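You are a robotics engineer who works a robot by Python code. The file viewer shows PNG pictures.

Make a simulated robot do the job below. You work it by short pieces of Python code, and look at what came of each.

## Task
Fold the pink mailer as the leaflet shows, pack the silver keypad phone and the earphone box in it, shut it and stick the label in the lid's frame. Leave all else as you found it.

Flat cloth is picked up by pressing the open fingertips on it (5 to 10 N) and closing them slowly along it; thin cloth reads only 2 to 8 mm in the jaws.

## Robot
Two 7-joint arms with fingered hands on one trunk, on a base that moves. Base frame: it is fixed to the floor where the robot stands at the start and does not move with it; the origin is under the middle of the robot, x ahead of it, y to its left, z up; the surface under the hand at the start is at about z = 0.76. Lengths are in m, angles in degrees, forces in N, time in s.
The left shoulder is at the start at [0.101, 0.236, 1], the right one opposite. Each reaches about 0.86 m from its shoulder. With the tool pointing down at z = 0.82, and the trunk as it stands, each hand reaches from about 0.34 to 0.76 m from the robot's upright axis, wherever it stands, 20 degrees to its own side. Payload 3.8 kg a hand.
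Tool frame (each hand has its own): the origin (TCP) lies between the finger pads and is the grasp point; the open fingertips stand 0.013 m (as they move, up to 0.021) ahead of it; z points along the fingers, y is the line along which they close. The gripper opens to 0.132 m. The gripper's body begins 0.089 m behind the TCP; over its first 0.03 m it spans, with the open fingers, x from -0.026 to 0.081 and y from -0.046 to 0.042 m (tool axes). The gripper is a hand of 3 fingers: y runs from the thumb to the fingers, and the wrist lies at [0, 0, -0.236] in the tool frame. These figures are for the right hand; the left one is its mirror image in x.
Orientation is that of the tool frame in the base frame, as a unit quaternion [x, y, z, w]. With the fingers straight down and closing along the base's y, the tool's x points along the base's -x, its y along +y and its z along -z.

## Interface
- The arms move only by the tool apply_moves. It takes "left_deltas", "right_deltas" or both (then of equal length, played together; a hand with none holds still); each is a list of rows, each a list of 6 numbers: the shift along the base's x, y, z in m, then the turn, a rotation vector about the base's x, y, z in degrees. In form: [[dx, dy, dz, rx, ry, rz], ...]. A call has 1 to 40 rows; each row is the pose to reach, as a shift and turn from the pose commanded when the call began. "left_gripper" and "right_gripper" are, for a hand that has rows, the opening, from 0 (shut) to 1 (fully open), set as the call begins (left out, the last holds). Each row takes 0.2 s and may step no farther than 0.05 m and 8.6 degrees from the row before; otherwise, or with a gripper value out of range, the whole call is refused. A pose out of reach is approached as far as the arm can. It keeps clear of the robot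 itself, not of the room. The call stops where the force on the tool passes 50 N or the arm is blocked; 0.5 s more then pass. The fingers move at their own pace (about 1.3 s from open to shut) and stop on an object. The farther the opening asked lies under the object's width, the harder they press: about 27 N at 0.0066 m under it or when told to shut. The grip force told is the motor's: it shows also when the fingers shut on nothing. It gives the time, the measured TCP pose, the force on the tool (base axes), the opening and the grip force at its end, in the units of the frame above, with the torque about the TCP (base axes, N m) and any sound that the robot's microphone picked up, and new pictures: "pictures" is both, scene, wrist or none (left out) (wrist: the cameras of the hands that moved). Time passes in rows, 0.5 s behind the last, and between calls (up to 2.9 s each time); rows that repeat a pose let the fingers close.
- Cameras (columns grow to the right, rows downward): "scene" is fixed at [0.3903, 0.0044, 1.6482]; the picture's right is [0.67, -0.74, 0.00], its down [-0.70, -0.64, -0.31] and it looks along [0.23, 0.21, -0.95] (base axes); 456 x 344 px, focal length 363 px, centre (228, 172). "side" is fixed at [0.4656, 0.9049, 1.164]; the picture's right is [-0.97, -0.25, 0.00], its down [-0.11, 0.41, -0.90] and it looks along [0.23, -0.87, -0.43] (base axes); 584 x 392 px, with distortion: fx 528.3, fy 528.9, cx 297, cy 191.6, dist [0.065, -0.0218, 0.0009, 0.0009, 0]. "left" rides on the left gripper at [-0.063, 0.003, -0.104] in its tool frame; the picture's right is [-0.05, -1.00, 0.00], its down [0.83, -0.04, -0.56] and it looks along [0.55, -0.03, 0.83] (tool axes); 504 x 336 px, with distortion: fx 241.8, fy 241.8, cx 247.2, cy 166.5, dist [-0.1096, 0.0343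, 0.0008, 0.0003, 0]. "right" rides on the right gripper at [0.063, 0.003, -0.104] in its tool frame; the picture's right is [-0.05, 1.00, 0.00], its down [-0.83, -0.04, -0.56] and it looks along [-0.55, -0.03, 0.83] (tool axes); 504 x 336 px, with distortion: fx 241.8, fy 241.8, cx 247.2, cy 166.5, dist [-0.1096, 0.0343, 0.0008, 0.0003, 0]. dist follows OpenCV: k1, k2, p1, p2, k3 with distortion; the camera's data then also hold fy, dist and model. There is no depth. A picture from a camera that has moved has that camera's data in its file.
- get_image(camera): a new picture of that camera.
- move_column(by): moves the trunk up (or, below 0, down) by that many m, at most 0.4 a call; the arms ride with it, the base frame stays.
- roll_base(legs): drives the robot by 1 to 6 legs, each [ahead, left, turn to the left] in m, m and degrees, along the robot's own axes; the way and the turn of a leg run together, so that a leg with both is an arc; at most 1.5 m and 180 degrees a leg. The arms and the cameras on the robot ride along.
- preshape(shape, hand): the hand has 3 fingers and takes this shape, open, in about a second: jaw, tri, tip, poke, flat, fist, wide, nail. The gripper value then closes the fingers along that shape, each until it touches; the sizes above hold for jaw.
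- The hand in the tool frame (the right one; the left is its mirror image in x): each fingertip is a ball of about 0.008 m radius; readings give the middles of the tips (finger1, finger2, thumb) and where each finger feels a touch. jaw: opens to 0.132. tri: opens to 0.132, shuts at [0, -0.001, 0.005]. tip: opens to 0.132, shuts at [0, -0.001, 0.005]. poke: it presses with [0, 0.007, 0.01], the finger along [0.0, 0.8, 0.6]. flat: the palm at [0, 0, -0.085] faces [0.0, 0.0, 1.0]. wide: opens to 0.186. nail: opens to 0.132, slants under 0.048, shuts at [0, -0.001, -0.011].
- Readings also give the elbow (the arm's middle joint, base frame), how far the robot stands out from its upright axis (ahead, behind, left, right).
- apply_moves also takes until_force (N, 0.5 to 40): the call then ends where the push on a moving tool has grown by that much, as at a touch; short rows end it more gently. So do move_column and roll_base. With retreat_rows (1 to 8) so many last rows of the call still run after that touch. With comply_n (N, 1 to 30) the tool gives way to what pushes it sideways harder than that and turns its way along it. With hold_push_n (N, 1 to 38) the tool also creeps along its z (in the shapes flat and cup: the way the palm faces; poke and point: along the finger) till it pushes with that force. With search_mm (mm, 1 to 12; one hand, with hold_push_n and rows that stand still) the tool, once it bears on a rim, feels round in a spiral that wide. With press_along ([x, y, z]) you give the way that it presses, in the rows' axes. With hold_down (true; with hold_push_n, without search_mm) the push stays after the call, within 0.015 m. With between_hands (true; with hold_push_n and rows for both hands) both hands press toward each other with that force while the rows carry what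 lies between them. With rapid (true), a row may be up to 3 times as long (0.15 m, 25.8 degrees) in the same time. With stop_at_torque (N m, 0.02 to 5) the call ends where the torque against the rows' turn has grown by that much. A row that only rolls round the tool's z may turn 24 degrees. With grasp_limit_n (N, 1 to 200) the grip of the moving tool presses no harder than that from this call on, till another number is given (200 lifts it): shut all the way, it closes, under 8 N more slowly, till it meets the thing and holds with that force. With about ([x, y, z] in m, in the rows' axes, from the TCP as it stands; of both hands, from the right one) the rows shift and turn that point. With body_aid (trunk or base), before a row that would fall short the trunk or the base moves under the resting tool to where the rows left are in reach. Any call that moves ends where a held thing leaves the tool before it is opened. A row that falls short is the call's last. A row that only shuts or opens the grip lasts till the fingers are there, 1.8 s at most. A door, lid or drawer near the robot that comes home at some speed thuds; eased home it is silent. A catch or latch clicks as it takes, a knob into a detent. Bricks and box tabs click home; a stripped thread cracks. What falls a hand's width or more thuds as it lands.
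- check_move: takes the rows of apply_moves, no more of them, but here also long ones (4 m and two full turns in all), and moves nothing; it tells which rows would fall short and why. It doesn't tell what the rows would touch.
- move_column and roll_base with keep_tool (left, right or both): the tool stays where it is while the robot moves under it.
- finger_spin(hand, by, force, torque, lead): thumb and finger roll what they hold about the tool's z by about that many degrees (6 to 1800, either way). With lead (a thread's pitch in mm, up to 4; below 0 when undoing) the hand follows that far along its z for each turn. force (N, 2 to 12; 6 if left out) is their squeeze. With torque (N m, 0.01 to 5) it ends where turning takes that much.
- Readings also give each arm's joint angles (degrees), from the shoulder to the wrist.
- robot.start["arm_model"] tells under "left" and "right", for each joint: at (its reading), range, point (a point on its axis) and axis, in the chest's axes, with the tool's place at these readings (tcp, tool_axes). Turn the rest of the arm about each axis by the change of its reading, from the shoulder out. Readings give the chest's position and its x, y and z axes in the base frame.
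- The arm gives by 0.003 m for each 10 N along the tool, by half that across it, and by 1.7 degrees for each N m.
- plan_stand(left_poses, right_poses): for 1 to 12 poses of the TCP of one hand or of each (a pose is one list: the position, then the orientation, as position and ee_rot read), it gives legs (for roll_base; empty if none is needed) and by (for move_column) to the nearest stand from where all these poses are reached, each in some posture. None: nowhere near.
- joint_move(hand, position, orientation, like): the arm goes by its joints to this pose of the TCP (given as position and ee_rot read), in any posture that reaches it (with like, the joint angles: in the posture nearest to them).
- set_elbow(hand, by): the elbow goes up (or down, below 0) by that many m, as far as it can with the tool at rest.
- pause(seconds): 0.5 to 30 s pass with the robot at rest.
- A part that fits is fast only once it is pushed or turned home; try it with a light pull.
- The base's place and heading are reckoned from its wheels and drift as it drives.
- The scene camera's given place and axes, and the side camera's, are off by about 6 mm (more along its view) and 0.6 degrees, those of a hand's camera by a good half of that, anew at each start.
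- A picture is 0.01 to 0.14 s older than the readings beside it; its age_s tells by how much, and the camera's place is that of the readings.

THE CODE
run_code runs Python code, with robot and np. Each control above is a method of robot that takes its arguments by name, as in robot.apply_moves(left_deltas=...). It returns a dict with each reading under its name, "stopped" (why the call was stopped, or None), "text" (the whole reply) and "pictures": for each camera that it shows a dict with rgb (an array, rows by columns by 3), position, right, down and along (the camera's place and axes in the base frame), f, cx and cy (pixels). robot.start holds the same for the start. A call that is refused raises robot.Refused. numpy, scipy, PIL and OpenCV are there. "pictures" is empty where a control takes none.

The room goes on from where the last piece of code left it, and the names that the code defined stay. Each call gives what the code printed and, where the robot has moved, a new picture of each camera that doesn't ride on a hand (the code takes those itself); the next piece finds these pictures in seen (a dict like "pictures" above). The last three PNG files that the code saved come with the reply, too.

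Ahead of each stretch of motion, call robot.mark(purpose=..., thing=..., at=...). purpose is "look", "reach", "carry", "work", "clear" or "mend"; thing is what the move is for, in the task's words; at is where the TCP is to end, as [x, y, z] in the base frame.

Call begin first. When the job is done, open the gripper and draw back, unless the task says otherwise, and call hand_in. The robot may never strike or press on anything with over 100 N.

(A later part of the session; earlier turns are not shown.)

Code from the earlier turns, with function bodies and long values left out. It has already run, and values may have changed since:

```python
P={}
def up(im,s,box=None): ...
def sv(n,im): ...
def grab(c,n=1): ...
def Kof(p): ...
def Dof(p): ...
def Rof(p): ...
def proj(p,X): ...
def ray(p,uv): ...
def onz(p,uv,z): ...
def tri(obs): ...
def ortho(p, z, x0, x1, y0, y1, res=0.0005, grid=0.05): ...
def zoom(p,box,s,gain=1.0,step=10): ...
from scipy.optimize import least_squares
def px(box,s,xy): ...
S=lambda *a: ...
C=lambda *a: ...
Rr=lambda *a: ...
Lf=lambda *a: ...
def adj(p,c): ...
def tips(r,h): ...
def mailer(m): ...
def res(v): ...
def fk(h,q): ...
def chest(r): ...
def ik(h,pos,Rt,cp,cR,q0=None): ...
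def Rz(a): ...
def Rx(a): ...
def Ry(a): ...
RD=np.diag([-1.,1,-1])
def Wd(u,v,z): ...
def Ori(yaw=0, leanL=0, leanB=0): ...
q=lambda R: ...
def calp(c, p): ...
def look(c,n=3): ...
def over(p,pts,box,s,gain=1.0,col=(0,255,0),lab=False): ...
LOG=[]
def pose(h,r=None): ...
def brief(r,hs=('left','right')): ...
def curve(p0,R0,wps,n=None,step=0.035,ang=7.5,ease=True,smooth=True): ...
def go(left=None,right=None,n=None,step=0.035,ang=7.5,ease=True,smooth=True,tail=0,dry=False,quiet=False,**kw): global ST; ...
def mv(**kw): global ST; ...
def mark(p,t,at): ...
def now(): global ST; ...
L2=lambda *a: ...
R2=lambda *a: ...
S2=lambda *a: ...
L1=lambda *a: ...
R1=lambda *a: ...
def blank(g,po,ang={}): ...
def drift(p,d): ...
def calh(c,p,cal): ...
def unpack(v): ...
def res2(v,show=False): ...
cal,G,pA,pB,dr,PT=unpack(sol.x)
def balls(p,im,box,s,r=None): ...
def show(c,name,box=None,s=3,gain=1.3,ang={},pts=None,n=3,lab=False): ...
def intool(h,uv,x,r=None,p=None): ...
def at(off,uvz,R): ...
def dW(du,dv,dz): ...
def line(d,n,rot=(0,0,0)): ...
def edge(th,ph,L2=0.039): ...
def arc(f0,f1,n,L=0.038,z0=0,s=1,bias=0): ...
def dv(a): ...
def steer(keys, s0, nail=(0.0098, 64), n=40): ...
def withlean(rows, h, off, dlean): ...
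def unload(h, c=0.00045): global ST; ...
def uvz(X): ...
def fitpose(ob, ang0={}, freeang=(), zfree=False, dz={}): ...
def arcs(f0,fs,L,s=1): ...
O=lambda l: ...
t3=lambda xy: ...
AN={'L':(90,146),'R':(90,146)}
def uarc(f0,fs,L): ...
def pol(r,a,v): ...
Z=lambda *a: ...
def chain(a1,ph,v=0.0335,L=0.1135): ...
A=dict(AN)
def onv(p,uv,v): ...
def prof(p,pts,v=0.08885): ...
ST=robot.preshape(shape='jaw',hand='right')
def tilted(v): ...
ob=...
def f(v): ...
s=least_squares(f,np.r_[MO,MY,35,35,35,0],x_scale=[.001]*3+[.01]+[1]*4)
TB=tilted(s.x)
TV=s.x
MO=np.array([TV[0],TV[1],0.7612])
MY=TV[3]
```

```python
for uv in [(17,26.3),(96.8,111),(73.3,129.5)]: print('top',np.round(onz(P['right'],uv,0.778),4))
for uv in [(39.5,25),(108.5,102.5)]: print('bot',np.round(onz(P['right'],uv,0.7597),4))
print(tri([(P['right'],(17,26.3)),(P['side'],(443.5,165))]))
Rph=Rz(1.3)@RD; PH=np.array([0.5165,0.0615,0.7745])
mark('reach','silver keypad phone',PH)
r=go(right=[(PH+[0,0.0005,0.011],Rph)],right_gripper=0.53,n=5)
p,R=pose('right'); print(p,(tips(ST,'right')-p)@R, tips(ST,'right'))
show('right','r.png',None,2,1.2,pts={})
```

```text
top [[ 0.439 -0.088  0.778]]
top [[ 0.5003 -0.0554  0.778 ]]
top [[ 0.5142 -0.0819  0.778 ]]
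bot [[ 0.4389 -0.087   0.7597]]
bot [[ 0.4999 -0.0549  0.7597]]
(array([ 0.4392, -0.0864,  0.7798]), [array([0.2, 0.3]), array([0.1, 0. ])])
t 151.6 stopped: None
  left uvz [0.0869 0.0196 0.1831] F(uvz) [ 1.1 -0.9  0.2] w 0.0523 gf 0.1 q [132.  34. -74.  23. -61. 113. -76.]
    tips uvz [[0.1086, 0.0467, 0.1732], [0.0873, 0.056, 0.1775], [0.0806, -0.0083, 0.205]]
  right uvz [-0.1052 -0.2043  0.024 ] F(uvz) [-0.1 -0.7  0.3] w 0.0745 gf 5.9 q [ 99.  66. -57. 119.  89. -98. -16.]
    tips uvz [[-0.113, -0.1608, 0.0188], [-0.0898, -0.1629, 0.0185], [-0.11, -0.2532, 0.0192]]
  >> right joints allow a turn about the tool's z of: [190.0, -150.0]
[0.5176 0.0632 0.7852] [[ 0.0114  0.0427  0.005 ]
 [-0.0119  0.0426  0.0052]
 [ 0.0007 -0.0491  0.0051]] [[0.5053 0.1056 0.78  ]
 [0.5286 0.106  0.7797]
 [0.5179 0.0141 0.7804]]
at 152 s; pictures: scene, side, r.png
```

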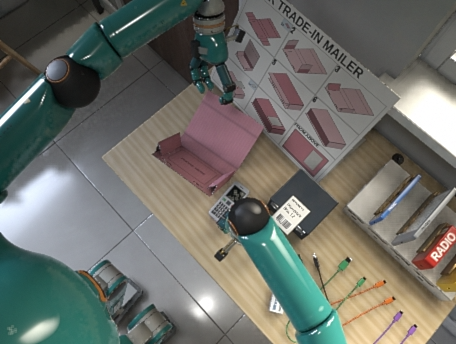

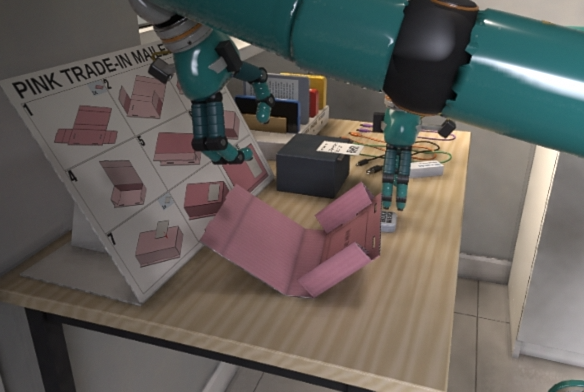

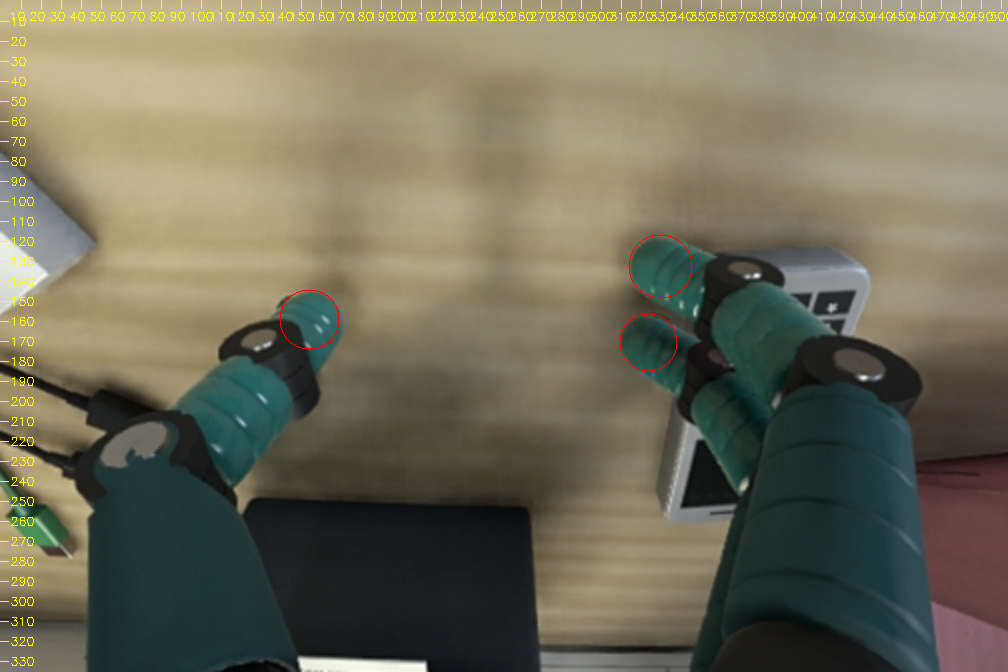

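```python
print(r['text'])
print(LOG[-2]['text'][-600:])
show('side','s.png',(270,120,470,310),5,1.3,pts=TB)
show('scene','c.png',(140,80,330,330),4,1.3,pts=TB)
show('left','l.png',(200,0,504,200),4,1.3,pts=TB)
```

```text
t: 151.6
left_position: [0.6855, 0.3057, 0.9443]
left_ee_rot: [0.115, 0.961, -0.204, -0.147]
left_wrist_force: [1.2, -0.8, 0.2]
left_torque: [-0.03, 0.02, -0.04]
left_grip_width: 0.0523
left_grasp_force: 0.1
left_shape: nail
left_fingertips: [[-0.0116, 0.0333, -0.008], [0.012, 0.0342, -0.007], [0.0003, -0.0351, -0.0079]]
left_joint angles: [131.6, 34.0, -73.6, 22.9, -60.8, 112.8, -76.4]
left_elbow: [0.4803, 0.4536, 1.0851]
right_position: [0.5176, 0.0632, 0.7852]
right_ee_rot: [-0.01, 1.0, -0.003, -0.002]
right_wrist_force: [0.0, -0.7, 0.3]
right_torque: [-0.05, 0.0, -0.01]
right_grip_width: 0.0745
right_grasp_force: 5.9
right_shape: jaw
right_fingertips: [[0.0114, 0.0427, 0.005], [-0.0119, 0.0426, 0.0052], [0.0007, -0.0491, 0.0051]]
right_joint angles: [99.3, 65.7, -56.6, 119.0, 89.3, -97.5, -15.7]
right_elbow: [0.4153, -0.2103, 0.9873]
right joints allow a turn about the tool's z of: [190.0, -150.0]
trunk travel left (down, up): [-0.308, 0.174]
robot x, y, heading: [0.059, 0.2237, -0.0]
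stands out: [0.76, 0.288, 0.309, 0.502]
chest position: [0.114, 0.2206, 1.0081]
chest axes: [[0.8468, -0.0007, -0.532], [0.0009, 1.0, 0.0], [0.532, -0.0005, 0.8468]]
 nail
right_fingertips: [[0.0125, 0.018, -0.0099], [-0.0119, 0.0181, -0.011], [-0.0001, -0.0196, -0.0123]]
right_joint angles: [106.0, 67.8, -53.1, 119.5, 97.7, -102.5, -13.2]
right_elbow: [0.4161, -0.2149, 1.0198]
left joints allow a turn about the tool's z of: [90.0, -250.0]
right joints allow a turn about the tool's z of: [180.0, -160.0]
trunk travel left (down, up): [-0.308, 0.174]
robot x, y, heading: [0.059, 0.2237, -0.0]
stands out: [0.76, 0.288, 0.309, 0.505]
chest position: [0.114, 0.2207, 1.008]
chest axes: [[0.8467, -0.0007, -0.532], [0.0008, 1.0, -0.0001], [0.532, -0.0004, 0.8467]]
at 152 s; pictures: s.png, c.png, l.png
```

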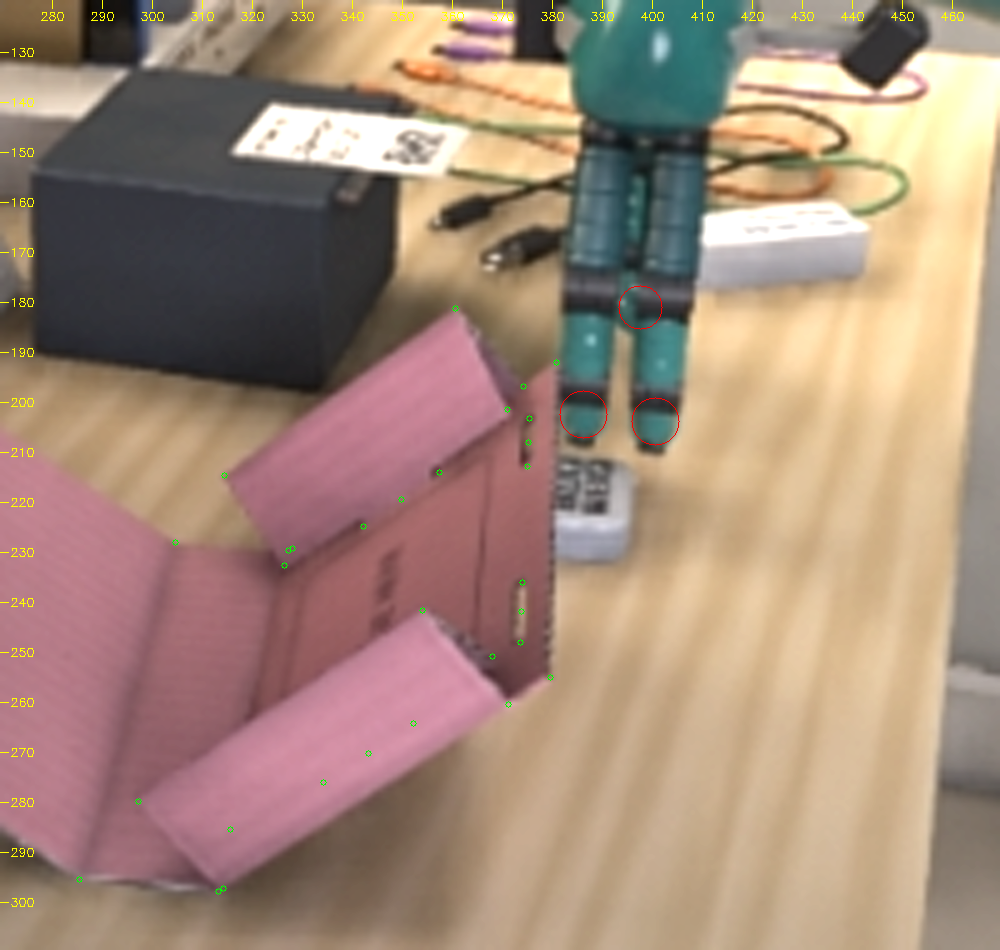

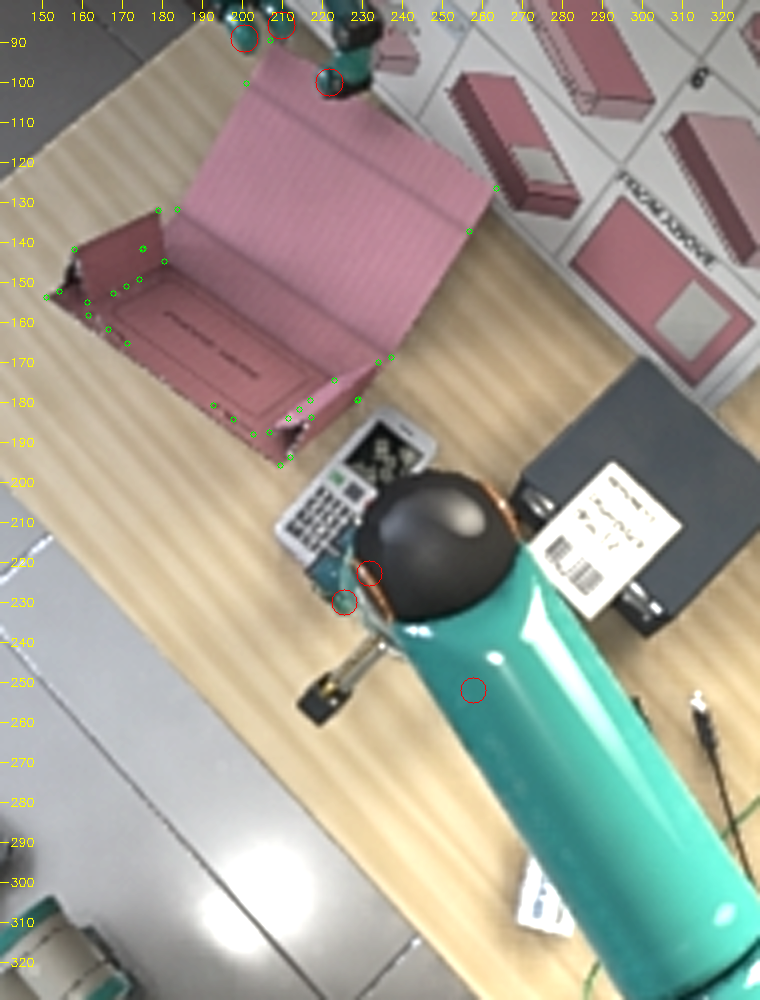

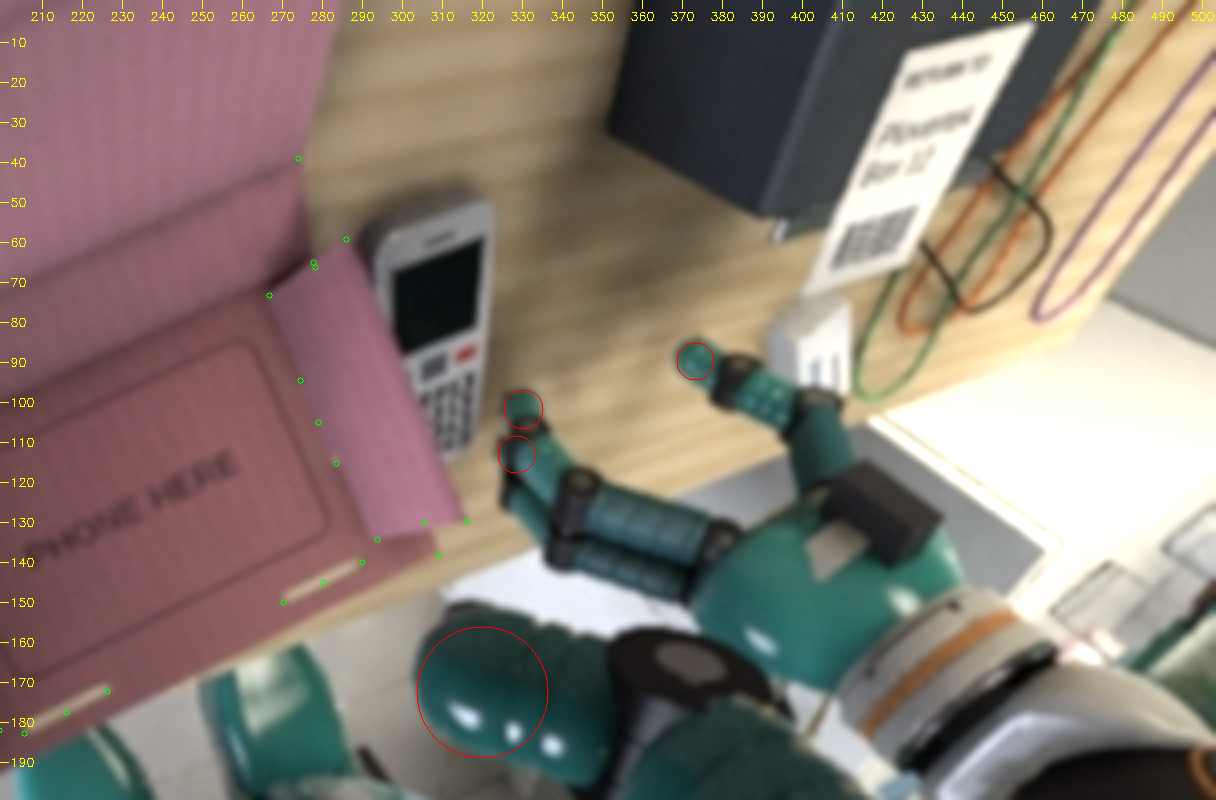

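```python
show('scene','c.png',(195,170,260,235),14,1.1,pts={})
show('right','r.png',(310,110,450,275),6,1.2,pts={})
show('left','l.png',(275,35,345,130),10,1.2,pts={})
```

```text
at 152 s; pictures: c.png, r.png, l.png
```

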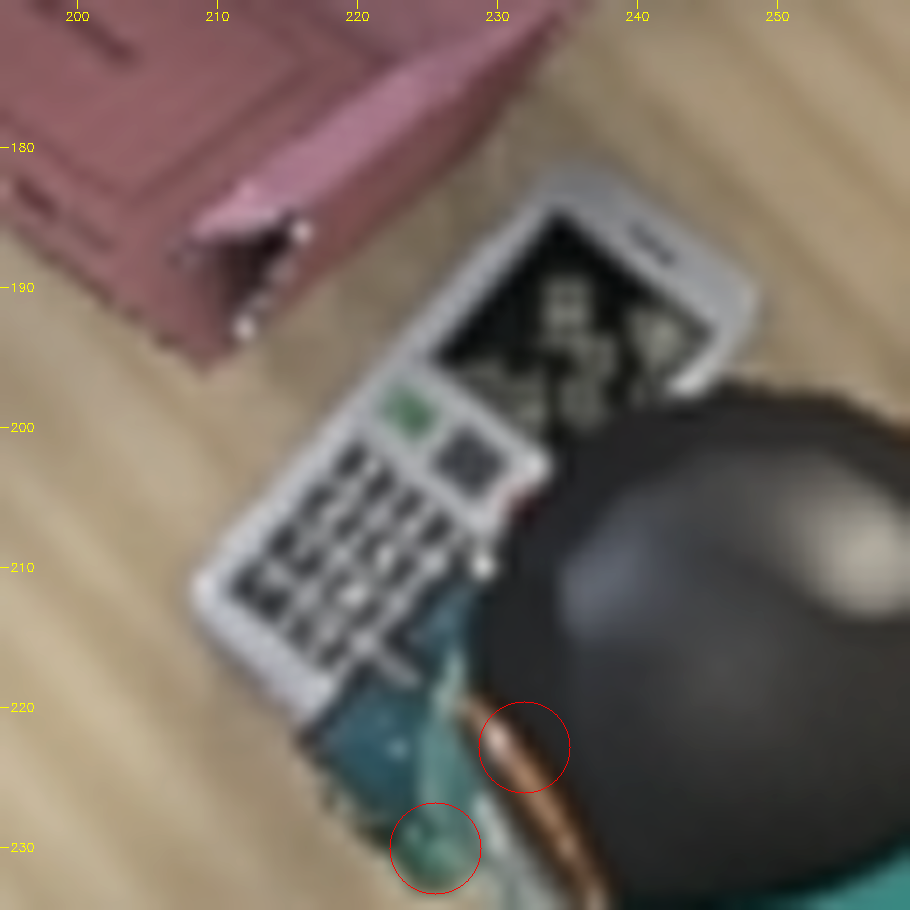

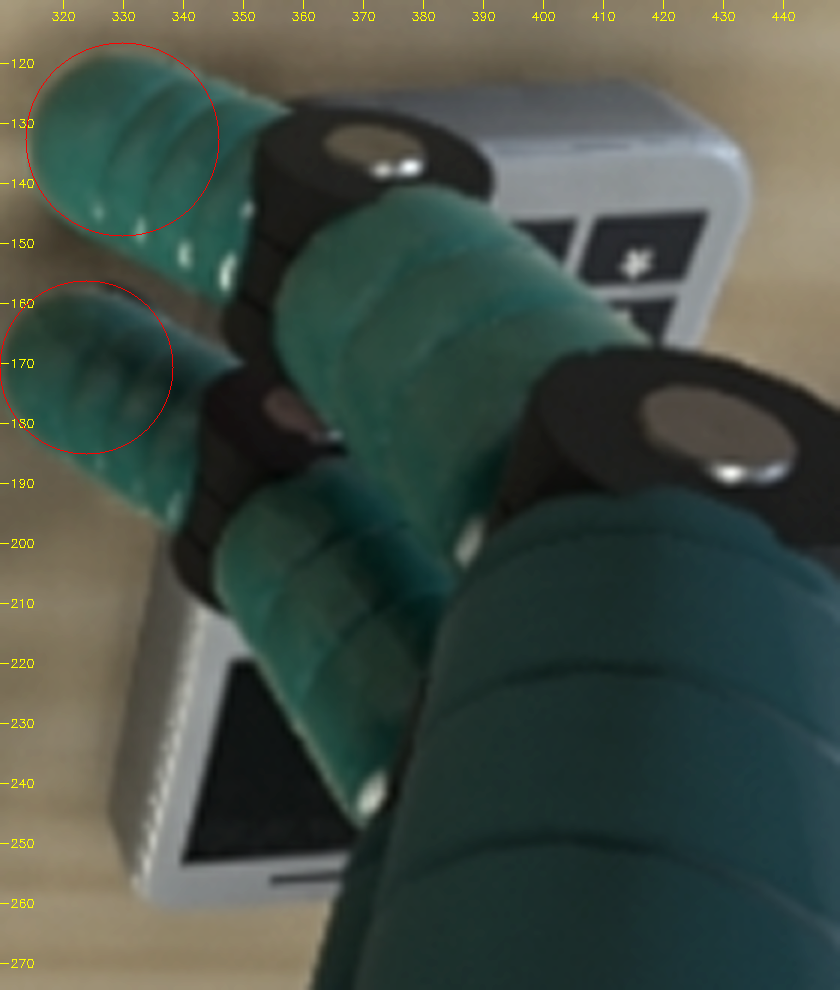

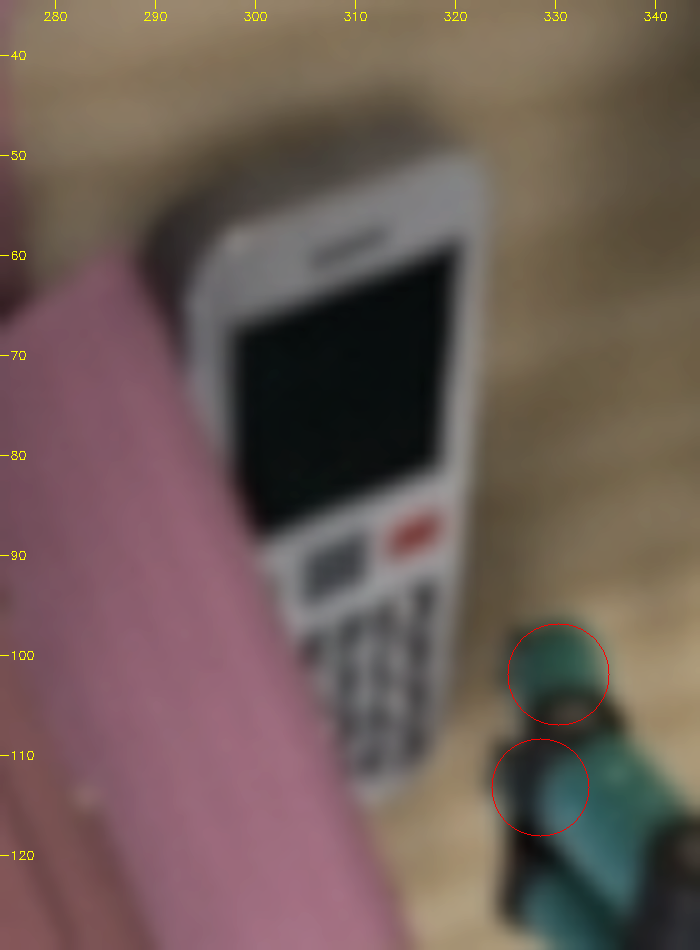

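```python
R0=Rz(1.3); c0=np.array([0.5165,0.0615,0.7742])
PM={k:R0.T@(np.array(v)-c0) for k,v in dict(k1=(0.4701,0.0417,0.7742),k2=(0.4692,0.0783,0.7742),s1=(0.5619,0.0441,0.7742),s2=(0.5606,0.0806,0.7742),red=(0.5152,0.0473,0.7742),green=(0.5143,0.0748,0.7742)).items()}
def fitphone(ob,v0,z=0.7742):
    f=lambda v:np.concatenate([(proj(p,[Rz(v[2])@PM[k]+[v[0],v[1],z] for k in o])-np.array(list(o.values()))).ravel() for p,o in ob])
    s=least_squares(f,v0,x_scale=[.001,.001,1]); print(s.x.round(4),s.fun.round(1)); return s.x
oS=(P['scene'],dict(green=(223.7,199),s2=(234.2,184.3),s1=(245.7,193),k2=(210.5,211.5)))
oR=(P['right'],dict(k2=(427.7,144.5),s1=(339.7,253.5)))
oL=(P['left'],dict(s1=(320.7,58),s2=(297.5,67.3),red=(315.8,88)))
for o in ([oS],[oR],[oL],[oS,oR]): v=fitphone(o,[0.56,0.14,0])
for k in ['BR','RbF','RmF','RmB','c1R','c2R']: print(k,TB[k].round(4))
```

```text
[0.5626 0.1486 2.2087] [ 0.1  0.   0.  -0.1 -0.1  0.1  0.  -0. ]
[0.5641 0.1496 1.6453] [-0.2  0.5  0.2 -1.1]
[0.5628 0.1476 2.0171] [ 0.1  0.  -0.2 -0.1  0.1  0.1]
[0.5638 0.1494 1.6753] [ 0.2 -0.6  0.3 -0.6  0.  -0.3  0.1 -0.8 -0.4  0.1  0.1 -1.4]
BR [0.5325 0.1808 0.8322]
RbF [0.5417 0.1818 0.8238]
RmF [0.5633 0.184  0.8477]
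RmB [0.6308 0.191  0.7862]
c1R [0.6103 0.1889 0.7612]
c2R [0.6459 0.1926 0.7609]
at 152 s; pictures: none, as the robot has not moved
```

```python
PH=np.array([0.5635,0.149,0.7745]); Rph=Rz(91.8)@RD
WR=[(np.array([0.515,0.064,0.83]),Rz(8)@RD),(np.array([0.522,0.085,0.866]),Rz(35)@RD),(np.array([0.553,0.135,0.868]),Rz(78)@RD),(PH+[0,0,0.065],Rph),(PH+[0,0,0.026],Rph)]
go(right=WR,dry=True)
mark('mend','silver keypad phone',PH)
r=go(right=WR,right_gripper=1.0)
p,R=pose('right'); print(p,(tips(ST,'right')-p)@R, tips(ST,'right'))
show('right','r.png',None,2,1.2,pts={k:Rz(1.9)@x+[0.5635,0.149,0.7742] for k,x in PM.items()})
```

```text
17 every row is in reach
right fingertips at the last pose, as now bent (base frame): [[0.521, 0.134, 0.795], [0.52, 0.158, 0.795], [0.612, 0.15, 0.795]]
t 155.4 stopped: None
  left uvz [0.087  0.0196 0.183 ] F(uvz) [0.5 0.3 0.7] w 0.0523 gf 0.1 q [132.  34. -78.  23. -57. 112. -77.]
    tips uvz [[0.1087, 0.0467, 0.1731], [0.0874, 0.056, 0.1774], [0.0807, -0.0083, 0.2049]]
  right uvz [-0.051  -0.1237  0.0385] F(uvz) [-0.7 -0.4  0.6] w 0.1309 gf 0.0 q [ 110.   51.  -64.  103.   89.  -97. -106.]
    tips uvz [[-0.1259, -0.1299, 0.0332], [-0.1235, -0.1061, 0.0344], [0.0236, -0.1286, 0.034]]
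  >> right joints allow a turn about the tool's z of: [280.0, -60.0]
[0.5631 0.149  0.7997] [[ 0.0117  0.0742  0.0053]
 [-0.0122  0.0735  0.0043]
 [-0.0004 -0.0748  0.0044]] [[0.4893 0.135  0.7944]
 [0.4892 0.1589 0.7956]
 [0.6378 0.1518 0.7952]]
at 155 s; pictures: scene, side, r.png
```

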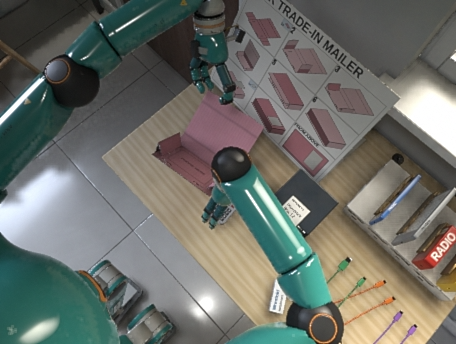

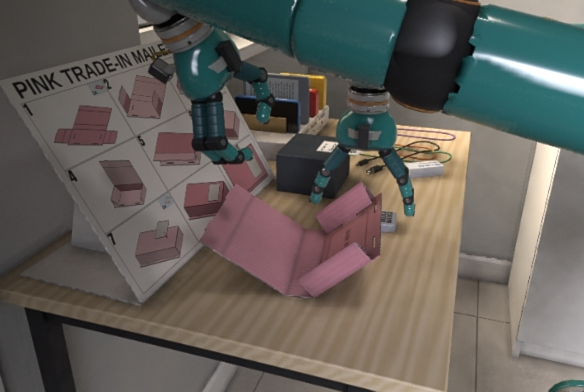

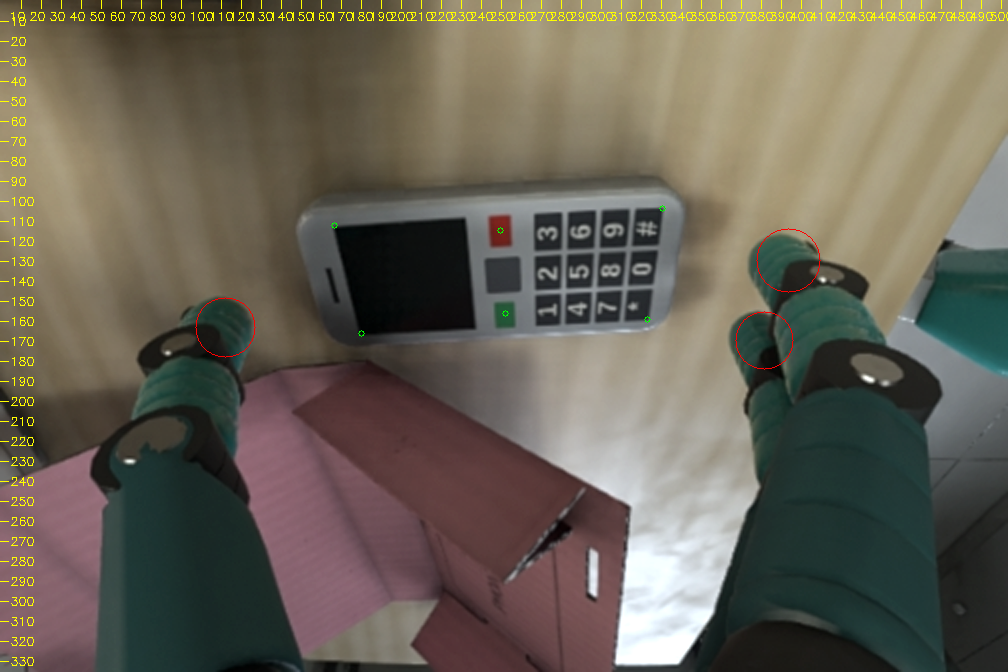

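```python
mark('reach','silver keypad phone',PH)
r=go(right=[(PH+[0,0,-0.0002],Rph)],n=3,quiet=True); print(pose('right')[0],r['right_wrist_force'])
r=mv(right_deltas=[[0.]*6],right_gripper=0.0,grasp_limit_n=15)
p,R=pose('right'); print(p,(tips(ST,'right')-p)@R, tips(ST,'right'))
show('right','r.png',None,2,1.2,pts={k:Rz(1.9)@x+[0.5635,0.149,0.7742] for k,x in PM.items()})
```

```text
[0.5645 0.1488 0.7752] [0.6, -1.4, -0.8]
t 158.2 stopped: None
  left uvz [0.0869 0.0196 0.183 ] F(uvz) [0.4 0.3 0.2] w 0.0523 gf 0.1 q [132.  34. -78.  23. -57. 112. -77.]
    tips uvz [[0.1086, 0.0467, 0.1731], [0.0873, 0.056, 0.1774], [0.0806, -0.0083, 0.2049]]
  right uvz [-0.0495 -0.1242  0.0141] F(uvz) [-0.9  0.2 -0.3] w 0.107 gf 15.4 q [ 108.   50.  -65.  102.   87.  -96. -106.]
    tips uvz [[-0.1103, -0.1323, 0.0082], [-0.109, -0.1086, 0.0083], [0.0148, -0.1283, 0.0085]]
  >> left_mean force: [-0.03, -0.04, 0.26]
  >> right_mean force: [0.18, 0.11, 0.14]
  >> right_touch: [[0.0107, 0.0539, 0.0067], [-0.0128, 0.0542, 0.0061], [0.0, -0.0583, 0.0031]]
  >> right joints allow a turn about the tool's z of: [280.0, -60.0]
[0.5647 0.1486 0.7753] [[ 0.0123  0.0601  0.0061]
 [-0.0115  0.0604  0.0059]
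 [-0.0004 -0.0644  0.0054]] [[0.505  0.1342 0.7694]
 [0.5039 0.158  0.7695]
 [0.629  0.1512 0.7697]]
at 158 s; pictures: scene, side, r.png
```

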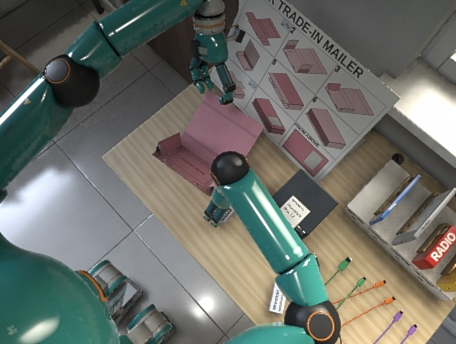

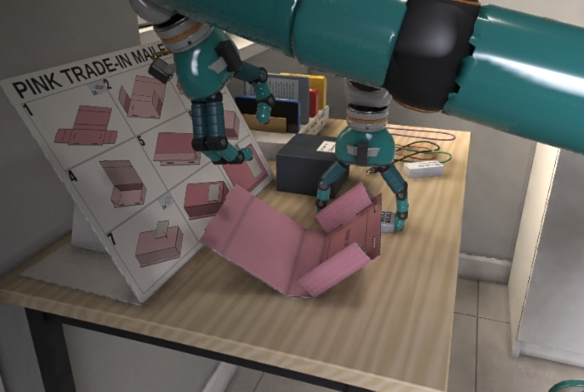

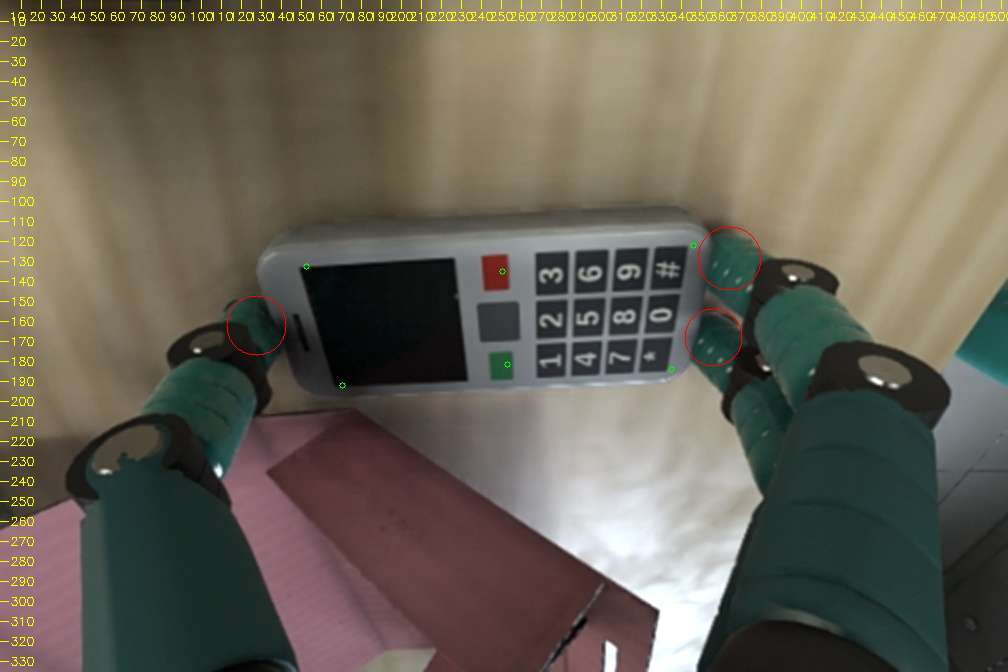

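```python
p0,R0_=pose('right')
WR=[(p0+[0,-0.003,0.05],R0_),(p0+[-0.002,0.0,0.098],Rz(88)@RD),(Wd(-0.035,-0.06,0.127),Rz(50)@RD),(Wd(-0.020,-0.002,0.118),Ori(8)),(Wd(-0.016,0.002,0.075),Ori(0))]
go(right=WR,dry=True)
mark('carry','silver keypad phone',Wd(-0.029,0.002,0.0156))
r=go(right=WR)
p,R=pose('right'); print(p,(tips(ST,'right')-p)@R)
show('right','r.png',None,2,1.2,pts=TB)
show('side','s.png',(190,120,470,310),4,1.3,pts=TB)
```

```text
18 every row is in reach
right fingertips at the last pose, as now bent (base frame): [[0.566, 0.335, 0.83], [0.59, 0.338, 0.83], [0.591, 0.213, 0.831]]
t 162.2 stopped: None
  left uvz [0.0866 0.0214 0.1826] F(uvz) [ 0.1 -0.1  1. ] w 0.0523 gf 0.0 q [133.  34. -78.  22. -57. 112. -77.]
    tips uvz [[0.1083, 0.0486, 0.1727], [0.087, 0.0579, 0.177], [0.0803, -0.0064, 0.2045]]
  right uvz [-0.0177  0.001   0.076 ] F(uvz) [ 0.2 -0.3  0.5] w 0.1054 gf 15.2 q [126.  31. -73.  80.  95. -95. -20.]
    tips uvz [[-0.0301, 0.0599, 0.0695], [-0.0064, 0.0614, 0.0699], [-0.0176, -0.0632, 0.0721]]
  >> right_touch: [[0.0108, 0.0538, 0.006], [-0.0125, 0.0539, 0.0055], [0.0002, -0.0589, 0.0018]]
  >> right joints allow a turn about the tool's z of: [190.0, -150.0]
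[0.5834 0.2764 0.8372] [[ 0.0122  0.059   0.0063]
 [-0.0115  0.0604  0.0059]
 [ 0.0001 -0.0641  0.0042]]
at 162 s; pictures: scene, side, r.png, s.png
```

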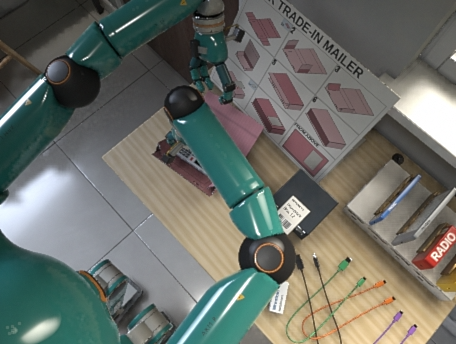

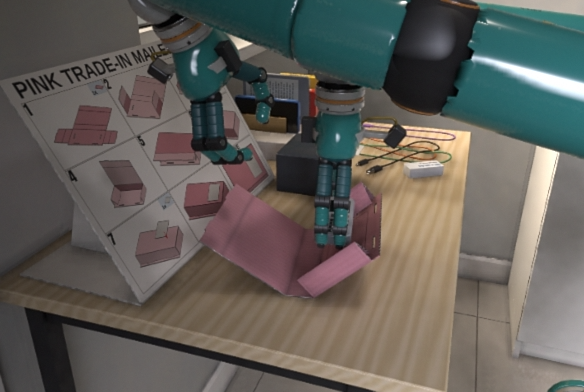

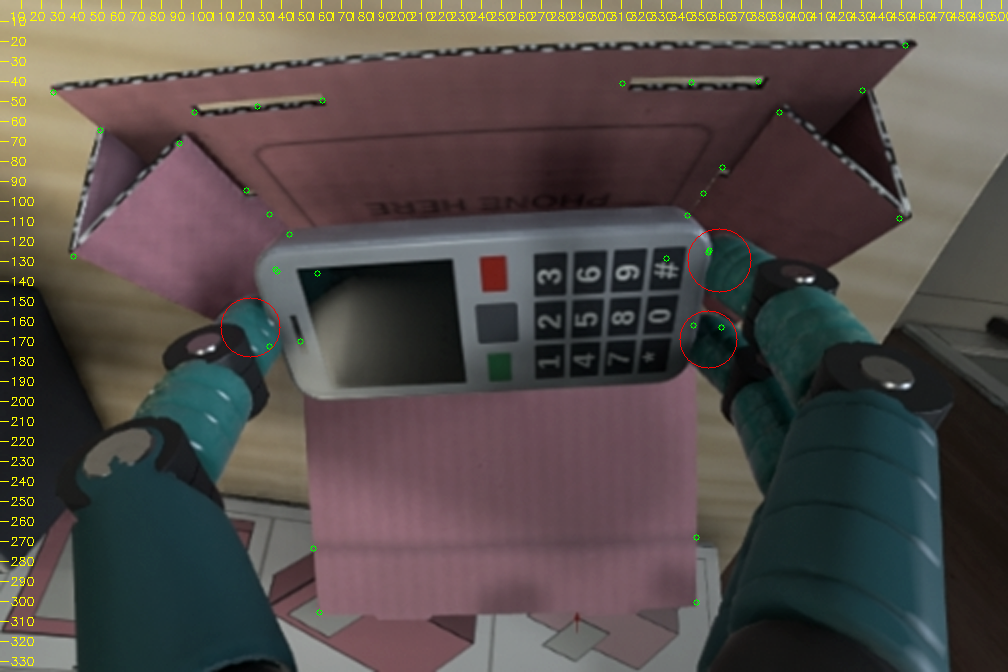

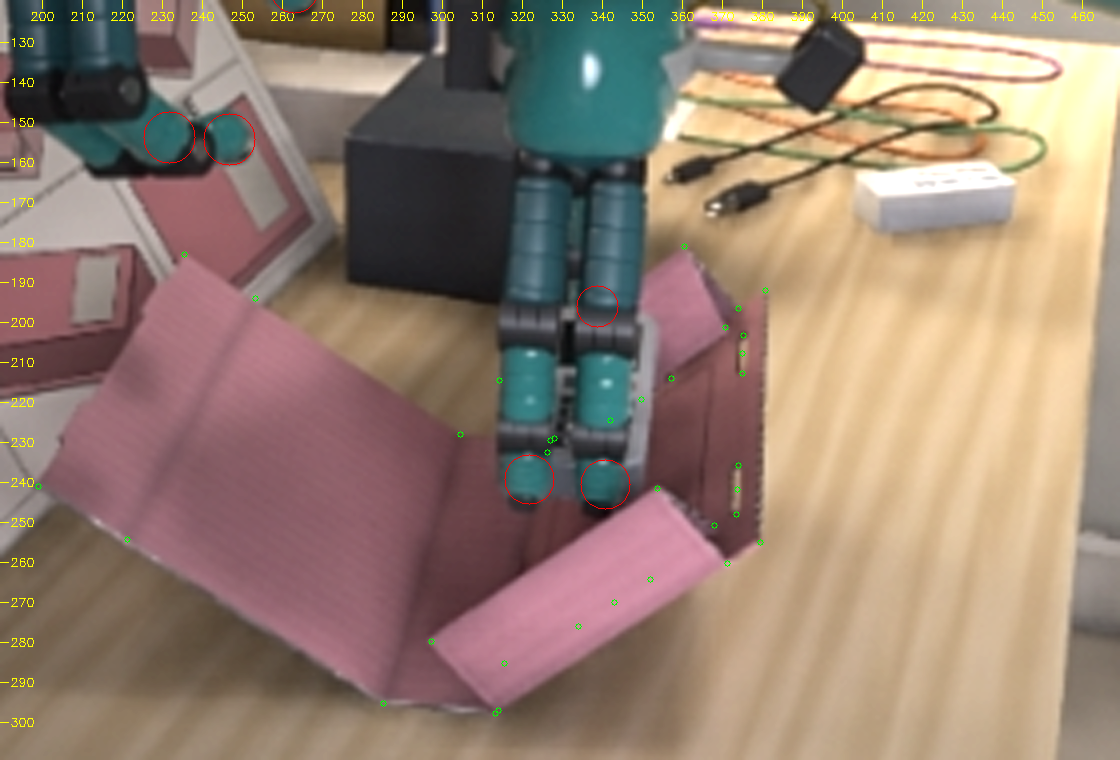

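```python
WR=[(Wd(-0.016,0.002,0.051),Ori(0)),(Wd(-0.023,0.002,0.039),Ori(0)),(Wd(-0.028,0.002,0.0235),Ori(0))]
r=go(right=WR,n=7)
A['B']=(42,33,0)
show('right','r.png',None,2,1.2,ang=A)
show('side','s.png',(240,140,440,330),5,1.3,ang=A)
```

```text
t 164.1 stopped: None
  left uvz [0.0866 0.0213 0.1825] F(uvz) [-0.2 -0.3  0.1] w 0.0523 gf 0.1 q [133.  34. -78.  22. -57. 112. -77.]
    tips uvz [[0.1083, 0.0485, 0.1726], [0.087, 0.0578, 0.1769], [0.0803, -0.0065, 0.2044]]
  right uvz [-0.0267  0.0028  0.022 ] F(uvz) [ 0.1 -0.  -0.8] w 0.1053 gf 14.8 q [121.  31. -75.  83.  91. -91. -17.]
    tips uvz [[-0.0383, 0.0631, 0.0161], [-0.0141, 0.0631, 0.0171], [-0.0271, -0.0613, 0.0178]]
  >> right_touch: [[0.0108, 0.0546, 0.0057], [-0.0126, 0.0544, 0.005], [0.0006, -0.0585, 0.0019]]
  >> right joints allow a turn about the tool's z of: [190.0, -150.0]
at 164 s; pictures: scene, side, r.png, s.png
```

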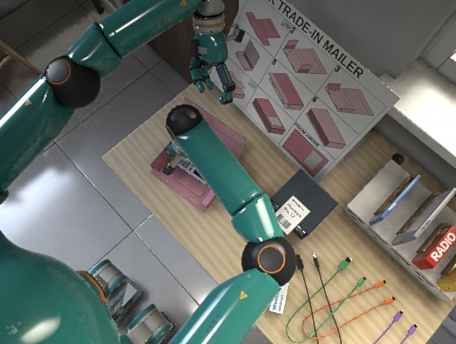

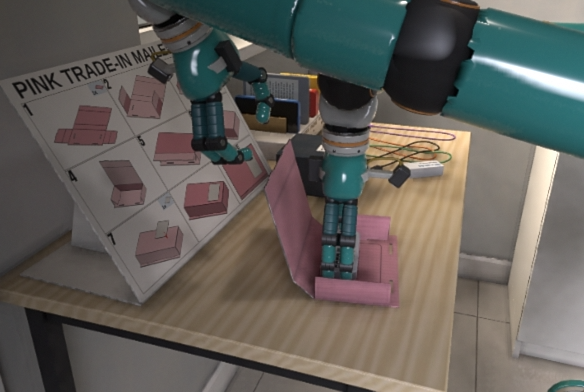

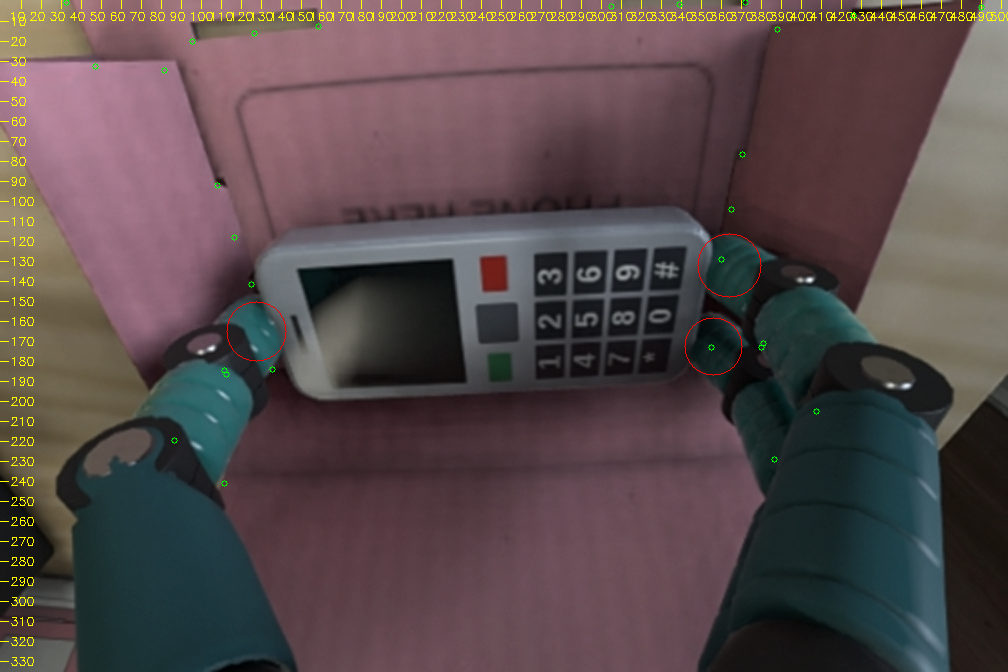

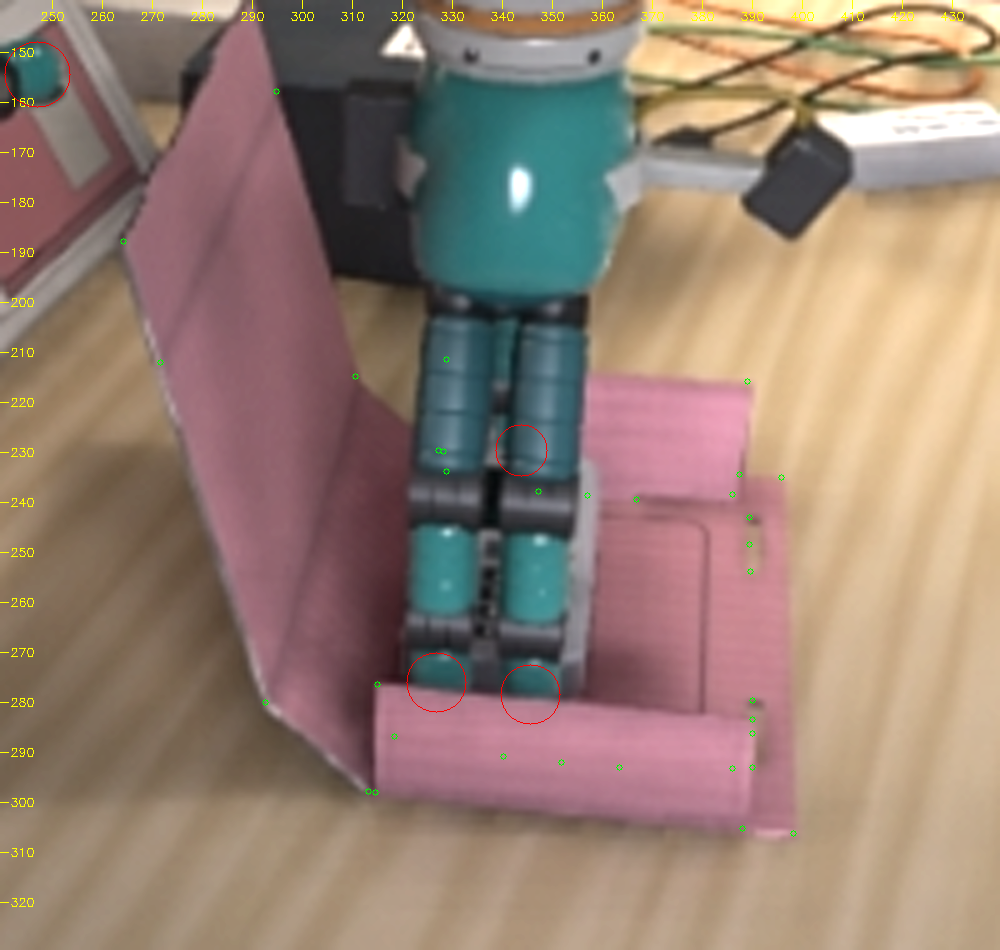

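```python
r=go(right=[(Wd(-0.0295,0.0015,0.0152),Ori(0))],n=2,tail=0)
show('right','r.png',None,2,1.2,ang=A)
```

```text
t 165.0 stopped: None
  left uvz [0.0866 0.0213 0.1825] F(uvz) [ 0.2 -0.1  0.5] w 0.0523 gf 0.1 q [133.  34. -78.  22. -57. 112. -77.]
    tips uvz [[0.1083, 0.0485, 0.1726], [0.087, 0.0578, 0.1769], [0.0803, -0.0065, 0.2044]]
  right uvz [-0.0304  0.0017  0.0155] F(uvz) [0.1 0.4 0.7] w 0.1052 gf 14.9 q [120.  31. -75.  84.  91. -90. -17.]
    tips uvz [[-0.0428, 0.0618, 0.0098], [-0.0186, 0.0622, 0.0107], [-0.0301, -0.0624, 0.0112]]
  >> right_touch: [[0.011, 0.0542, 0.0062], [-0.0128, 0.0536, 0.0055], [-0.0003, -0.0574, 0.0026]]
  >> right joints allow a turn about the tool's z of: [190.0, -150.0]
at 165 s; pictures: scene, side, r.png
```

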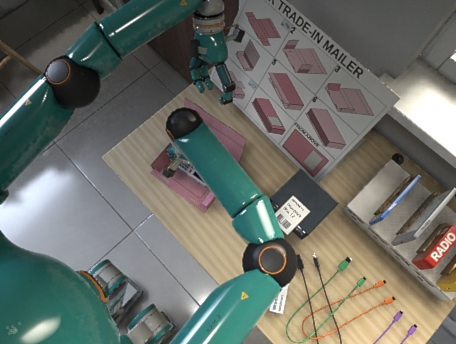

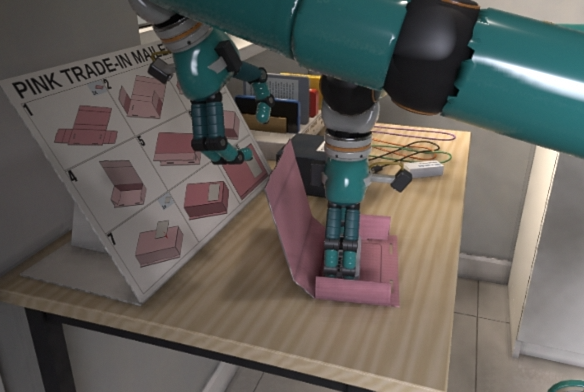

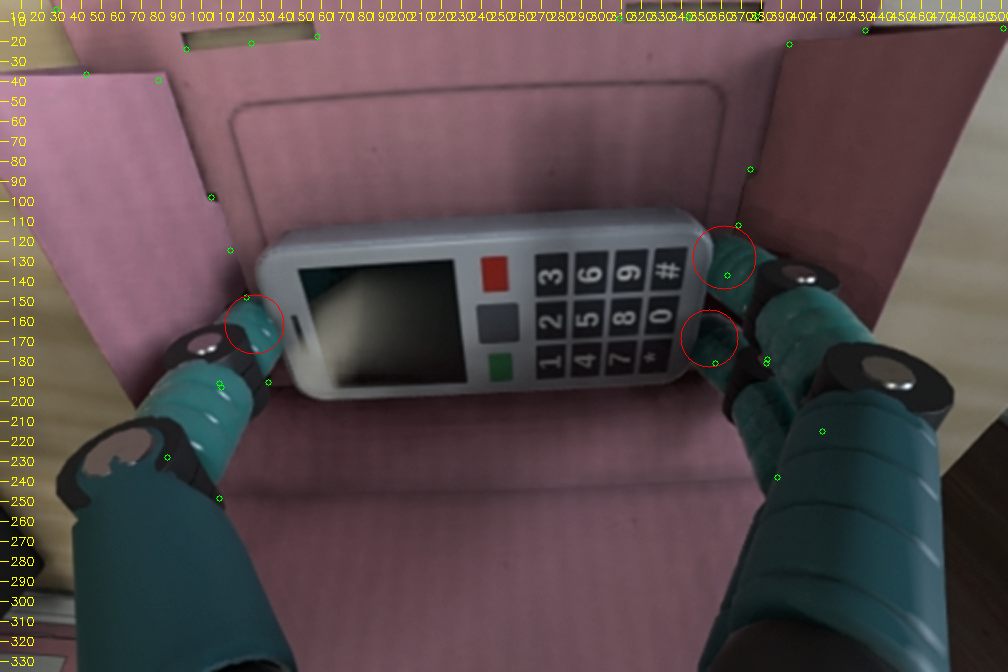

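```python
EB=np.array([0.4764,-0.0848,0.7765]); Reb=Rz(27.7-90)@RD
mark('clear','silver keypad phone',Wd(-0.034,0.002,0.07))
r=go(right=[(Wd(-0.0304,0.0017,0.0165),Ori(0))],n=1,tail=1,right_gripper=0.86,quiet=True); print(r['right_grip_width'],r['right_grasp_force'],r['right_wrist_force'],r.get('right_touch'))
WR=[(Wd(-0.031,0.002,0.045),Ori(0)),(Wd(-0.045,-0.002,0.078),Ori(-2)),(np.array([0.505,0.16,0.858]),Rz(-15)@RD),(np.array([0.478,0.0,0.852]),Rz(-45)@RD),(EB+[0,0.003,0.062],Reb),(EB+[0,0,0.05],Reb)]
go(right=WR,dry=True,step=0.04)
```

```text
0.1112 0.1 [1.2, -0.3, 0.8] [[0.0121, 0.064, 0.0112], [-0.011, 0.0657, 0.0113], [0.0002, -0.0683, 0.0115]]
15 every row is in reach
right fingertips at the last pose, as now bent (base frame): [[0.525, -0.045, 0.82], [0.536, -0.066, 0.82], [0.417, -0.115, 0.821]]
at 166 s; pictures: scene, side
```

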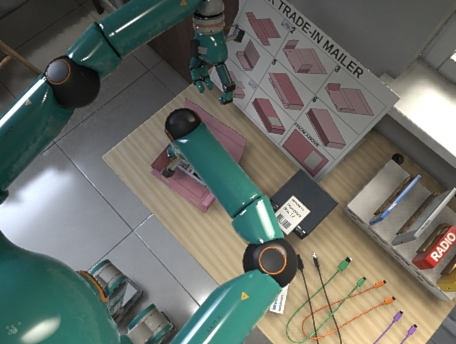

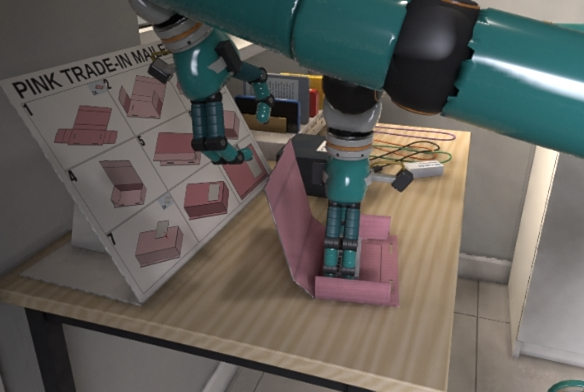

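```python
mark('reach','earphone box',EB)
r=go(right=WR,step=0.04,n=16)
EP={str(i):EB+Rz(27.7)@np.array([a*0.03485,b*0.01485,0.002]) for i,(a,b) in enumerate([(1,1),(1,-1),(-1,1),(-1,-1)])}
show('right','r.png',None,2,1.0,pts=EP)
show('side','s.png',(240,140,440,330),5,1.3,ang=A)
show('scene','c.png',(130,80,280,230),7,1.3,ang=A)
```

```text
t 169.9 stopped: None
  left uvz [0.0866 0.0209 0.1823] F(uvz) [ 0.1 -0.   0.3] w 0.0523 gf 0.0 q [133.  34. -78.  22. -57. 113. -77.]
    tips uvz [[0.1083, 0.0481, 0.1724], [0.087, 0.0574, 0.1767], [0.0804, -0.0069, 0.2042]]
  right uvz [-0.1612 -0.3478  0.0652] F(uvz) [-0.  -0.2 -0.2] w 0.1144 gf 0.1 q [108. 101. -68. 128. 103. -86.  26.]
    tips uvz [[-0.1056, -0.3127, 0.0604], [-0.0964, -0.3354, 0.0597], [-0.2231, -0.3723, 0.0613]]
  >> right joints allow a turn about the tool's z of: [140.0, -190.0]
at 170 s; pictures: scene, side, r.png, s.png, c.png
```

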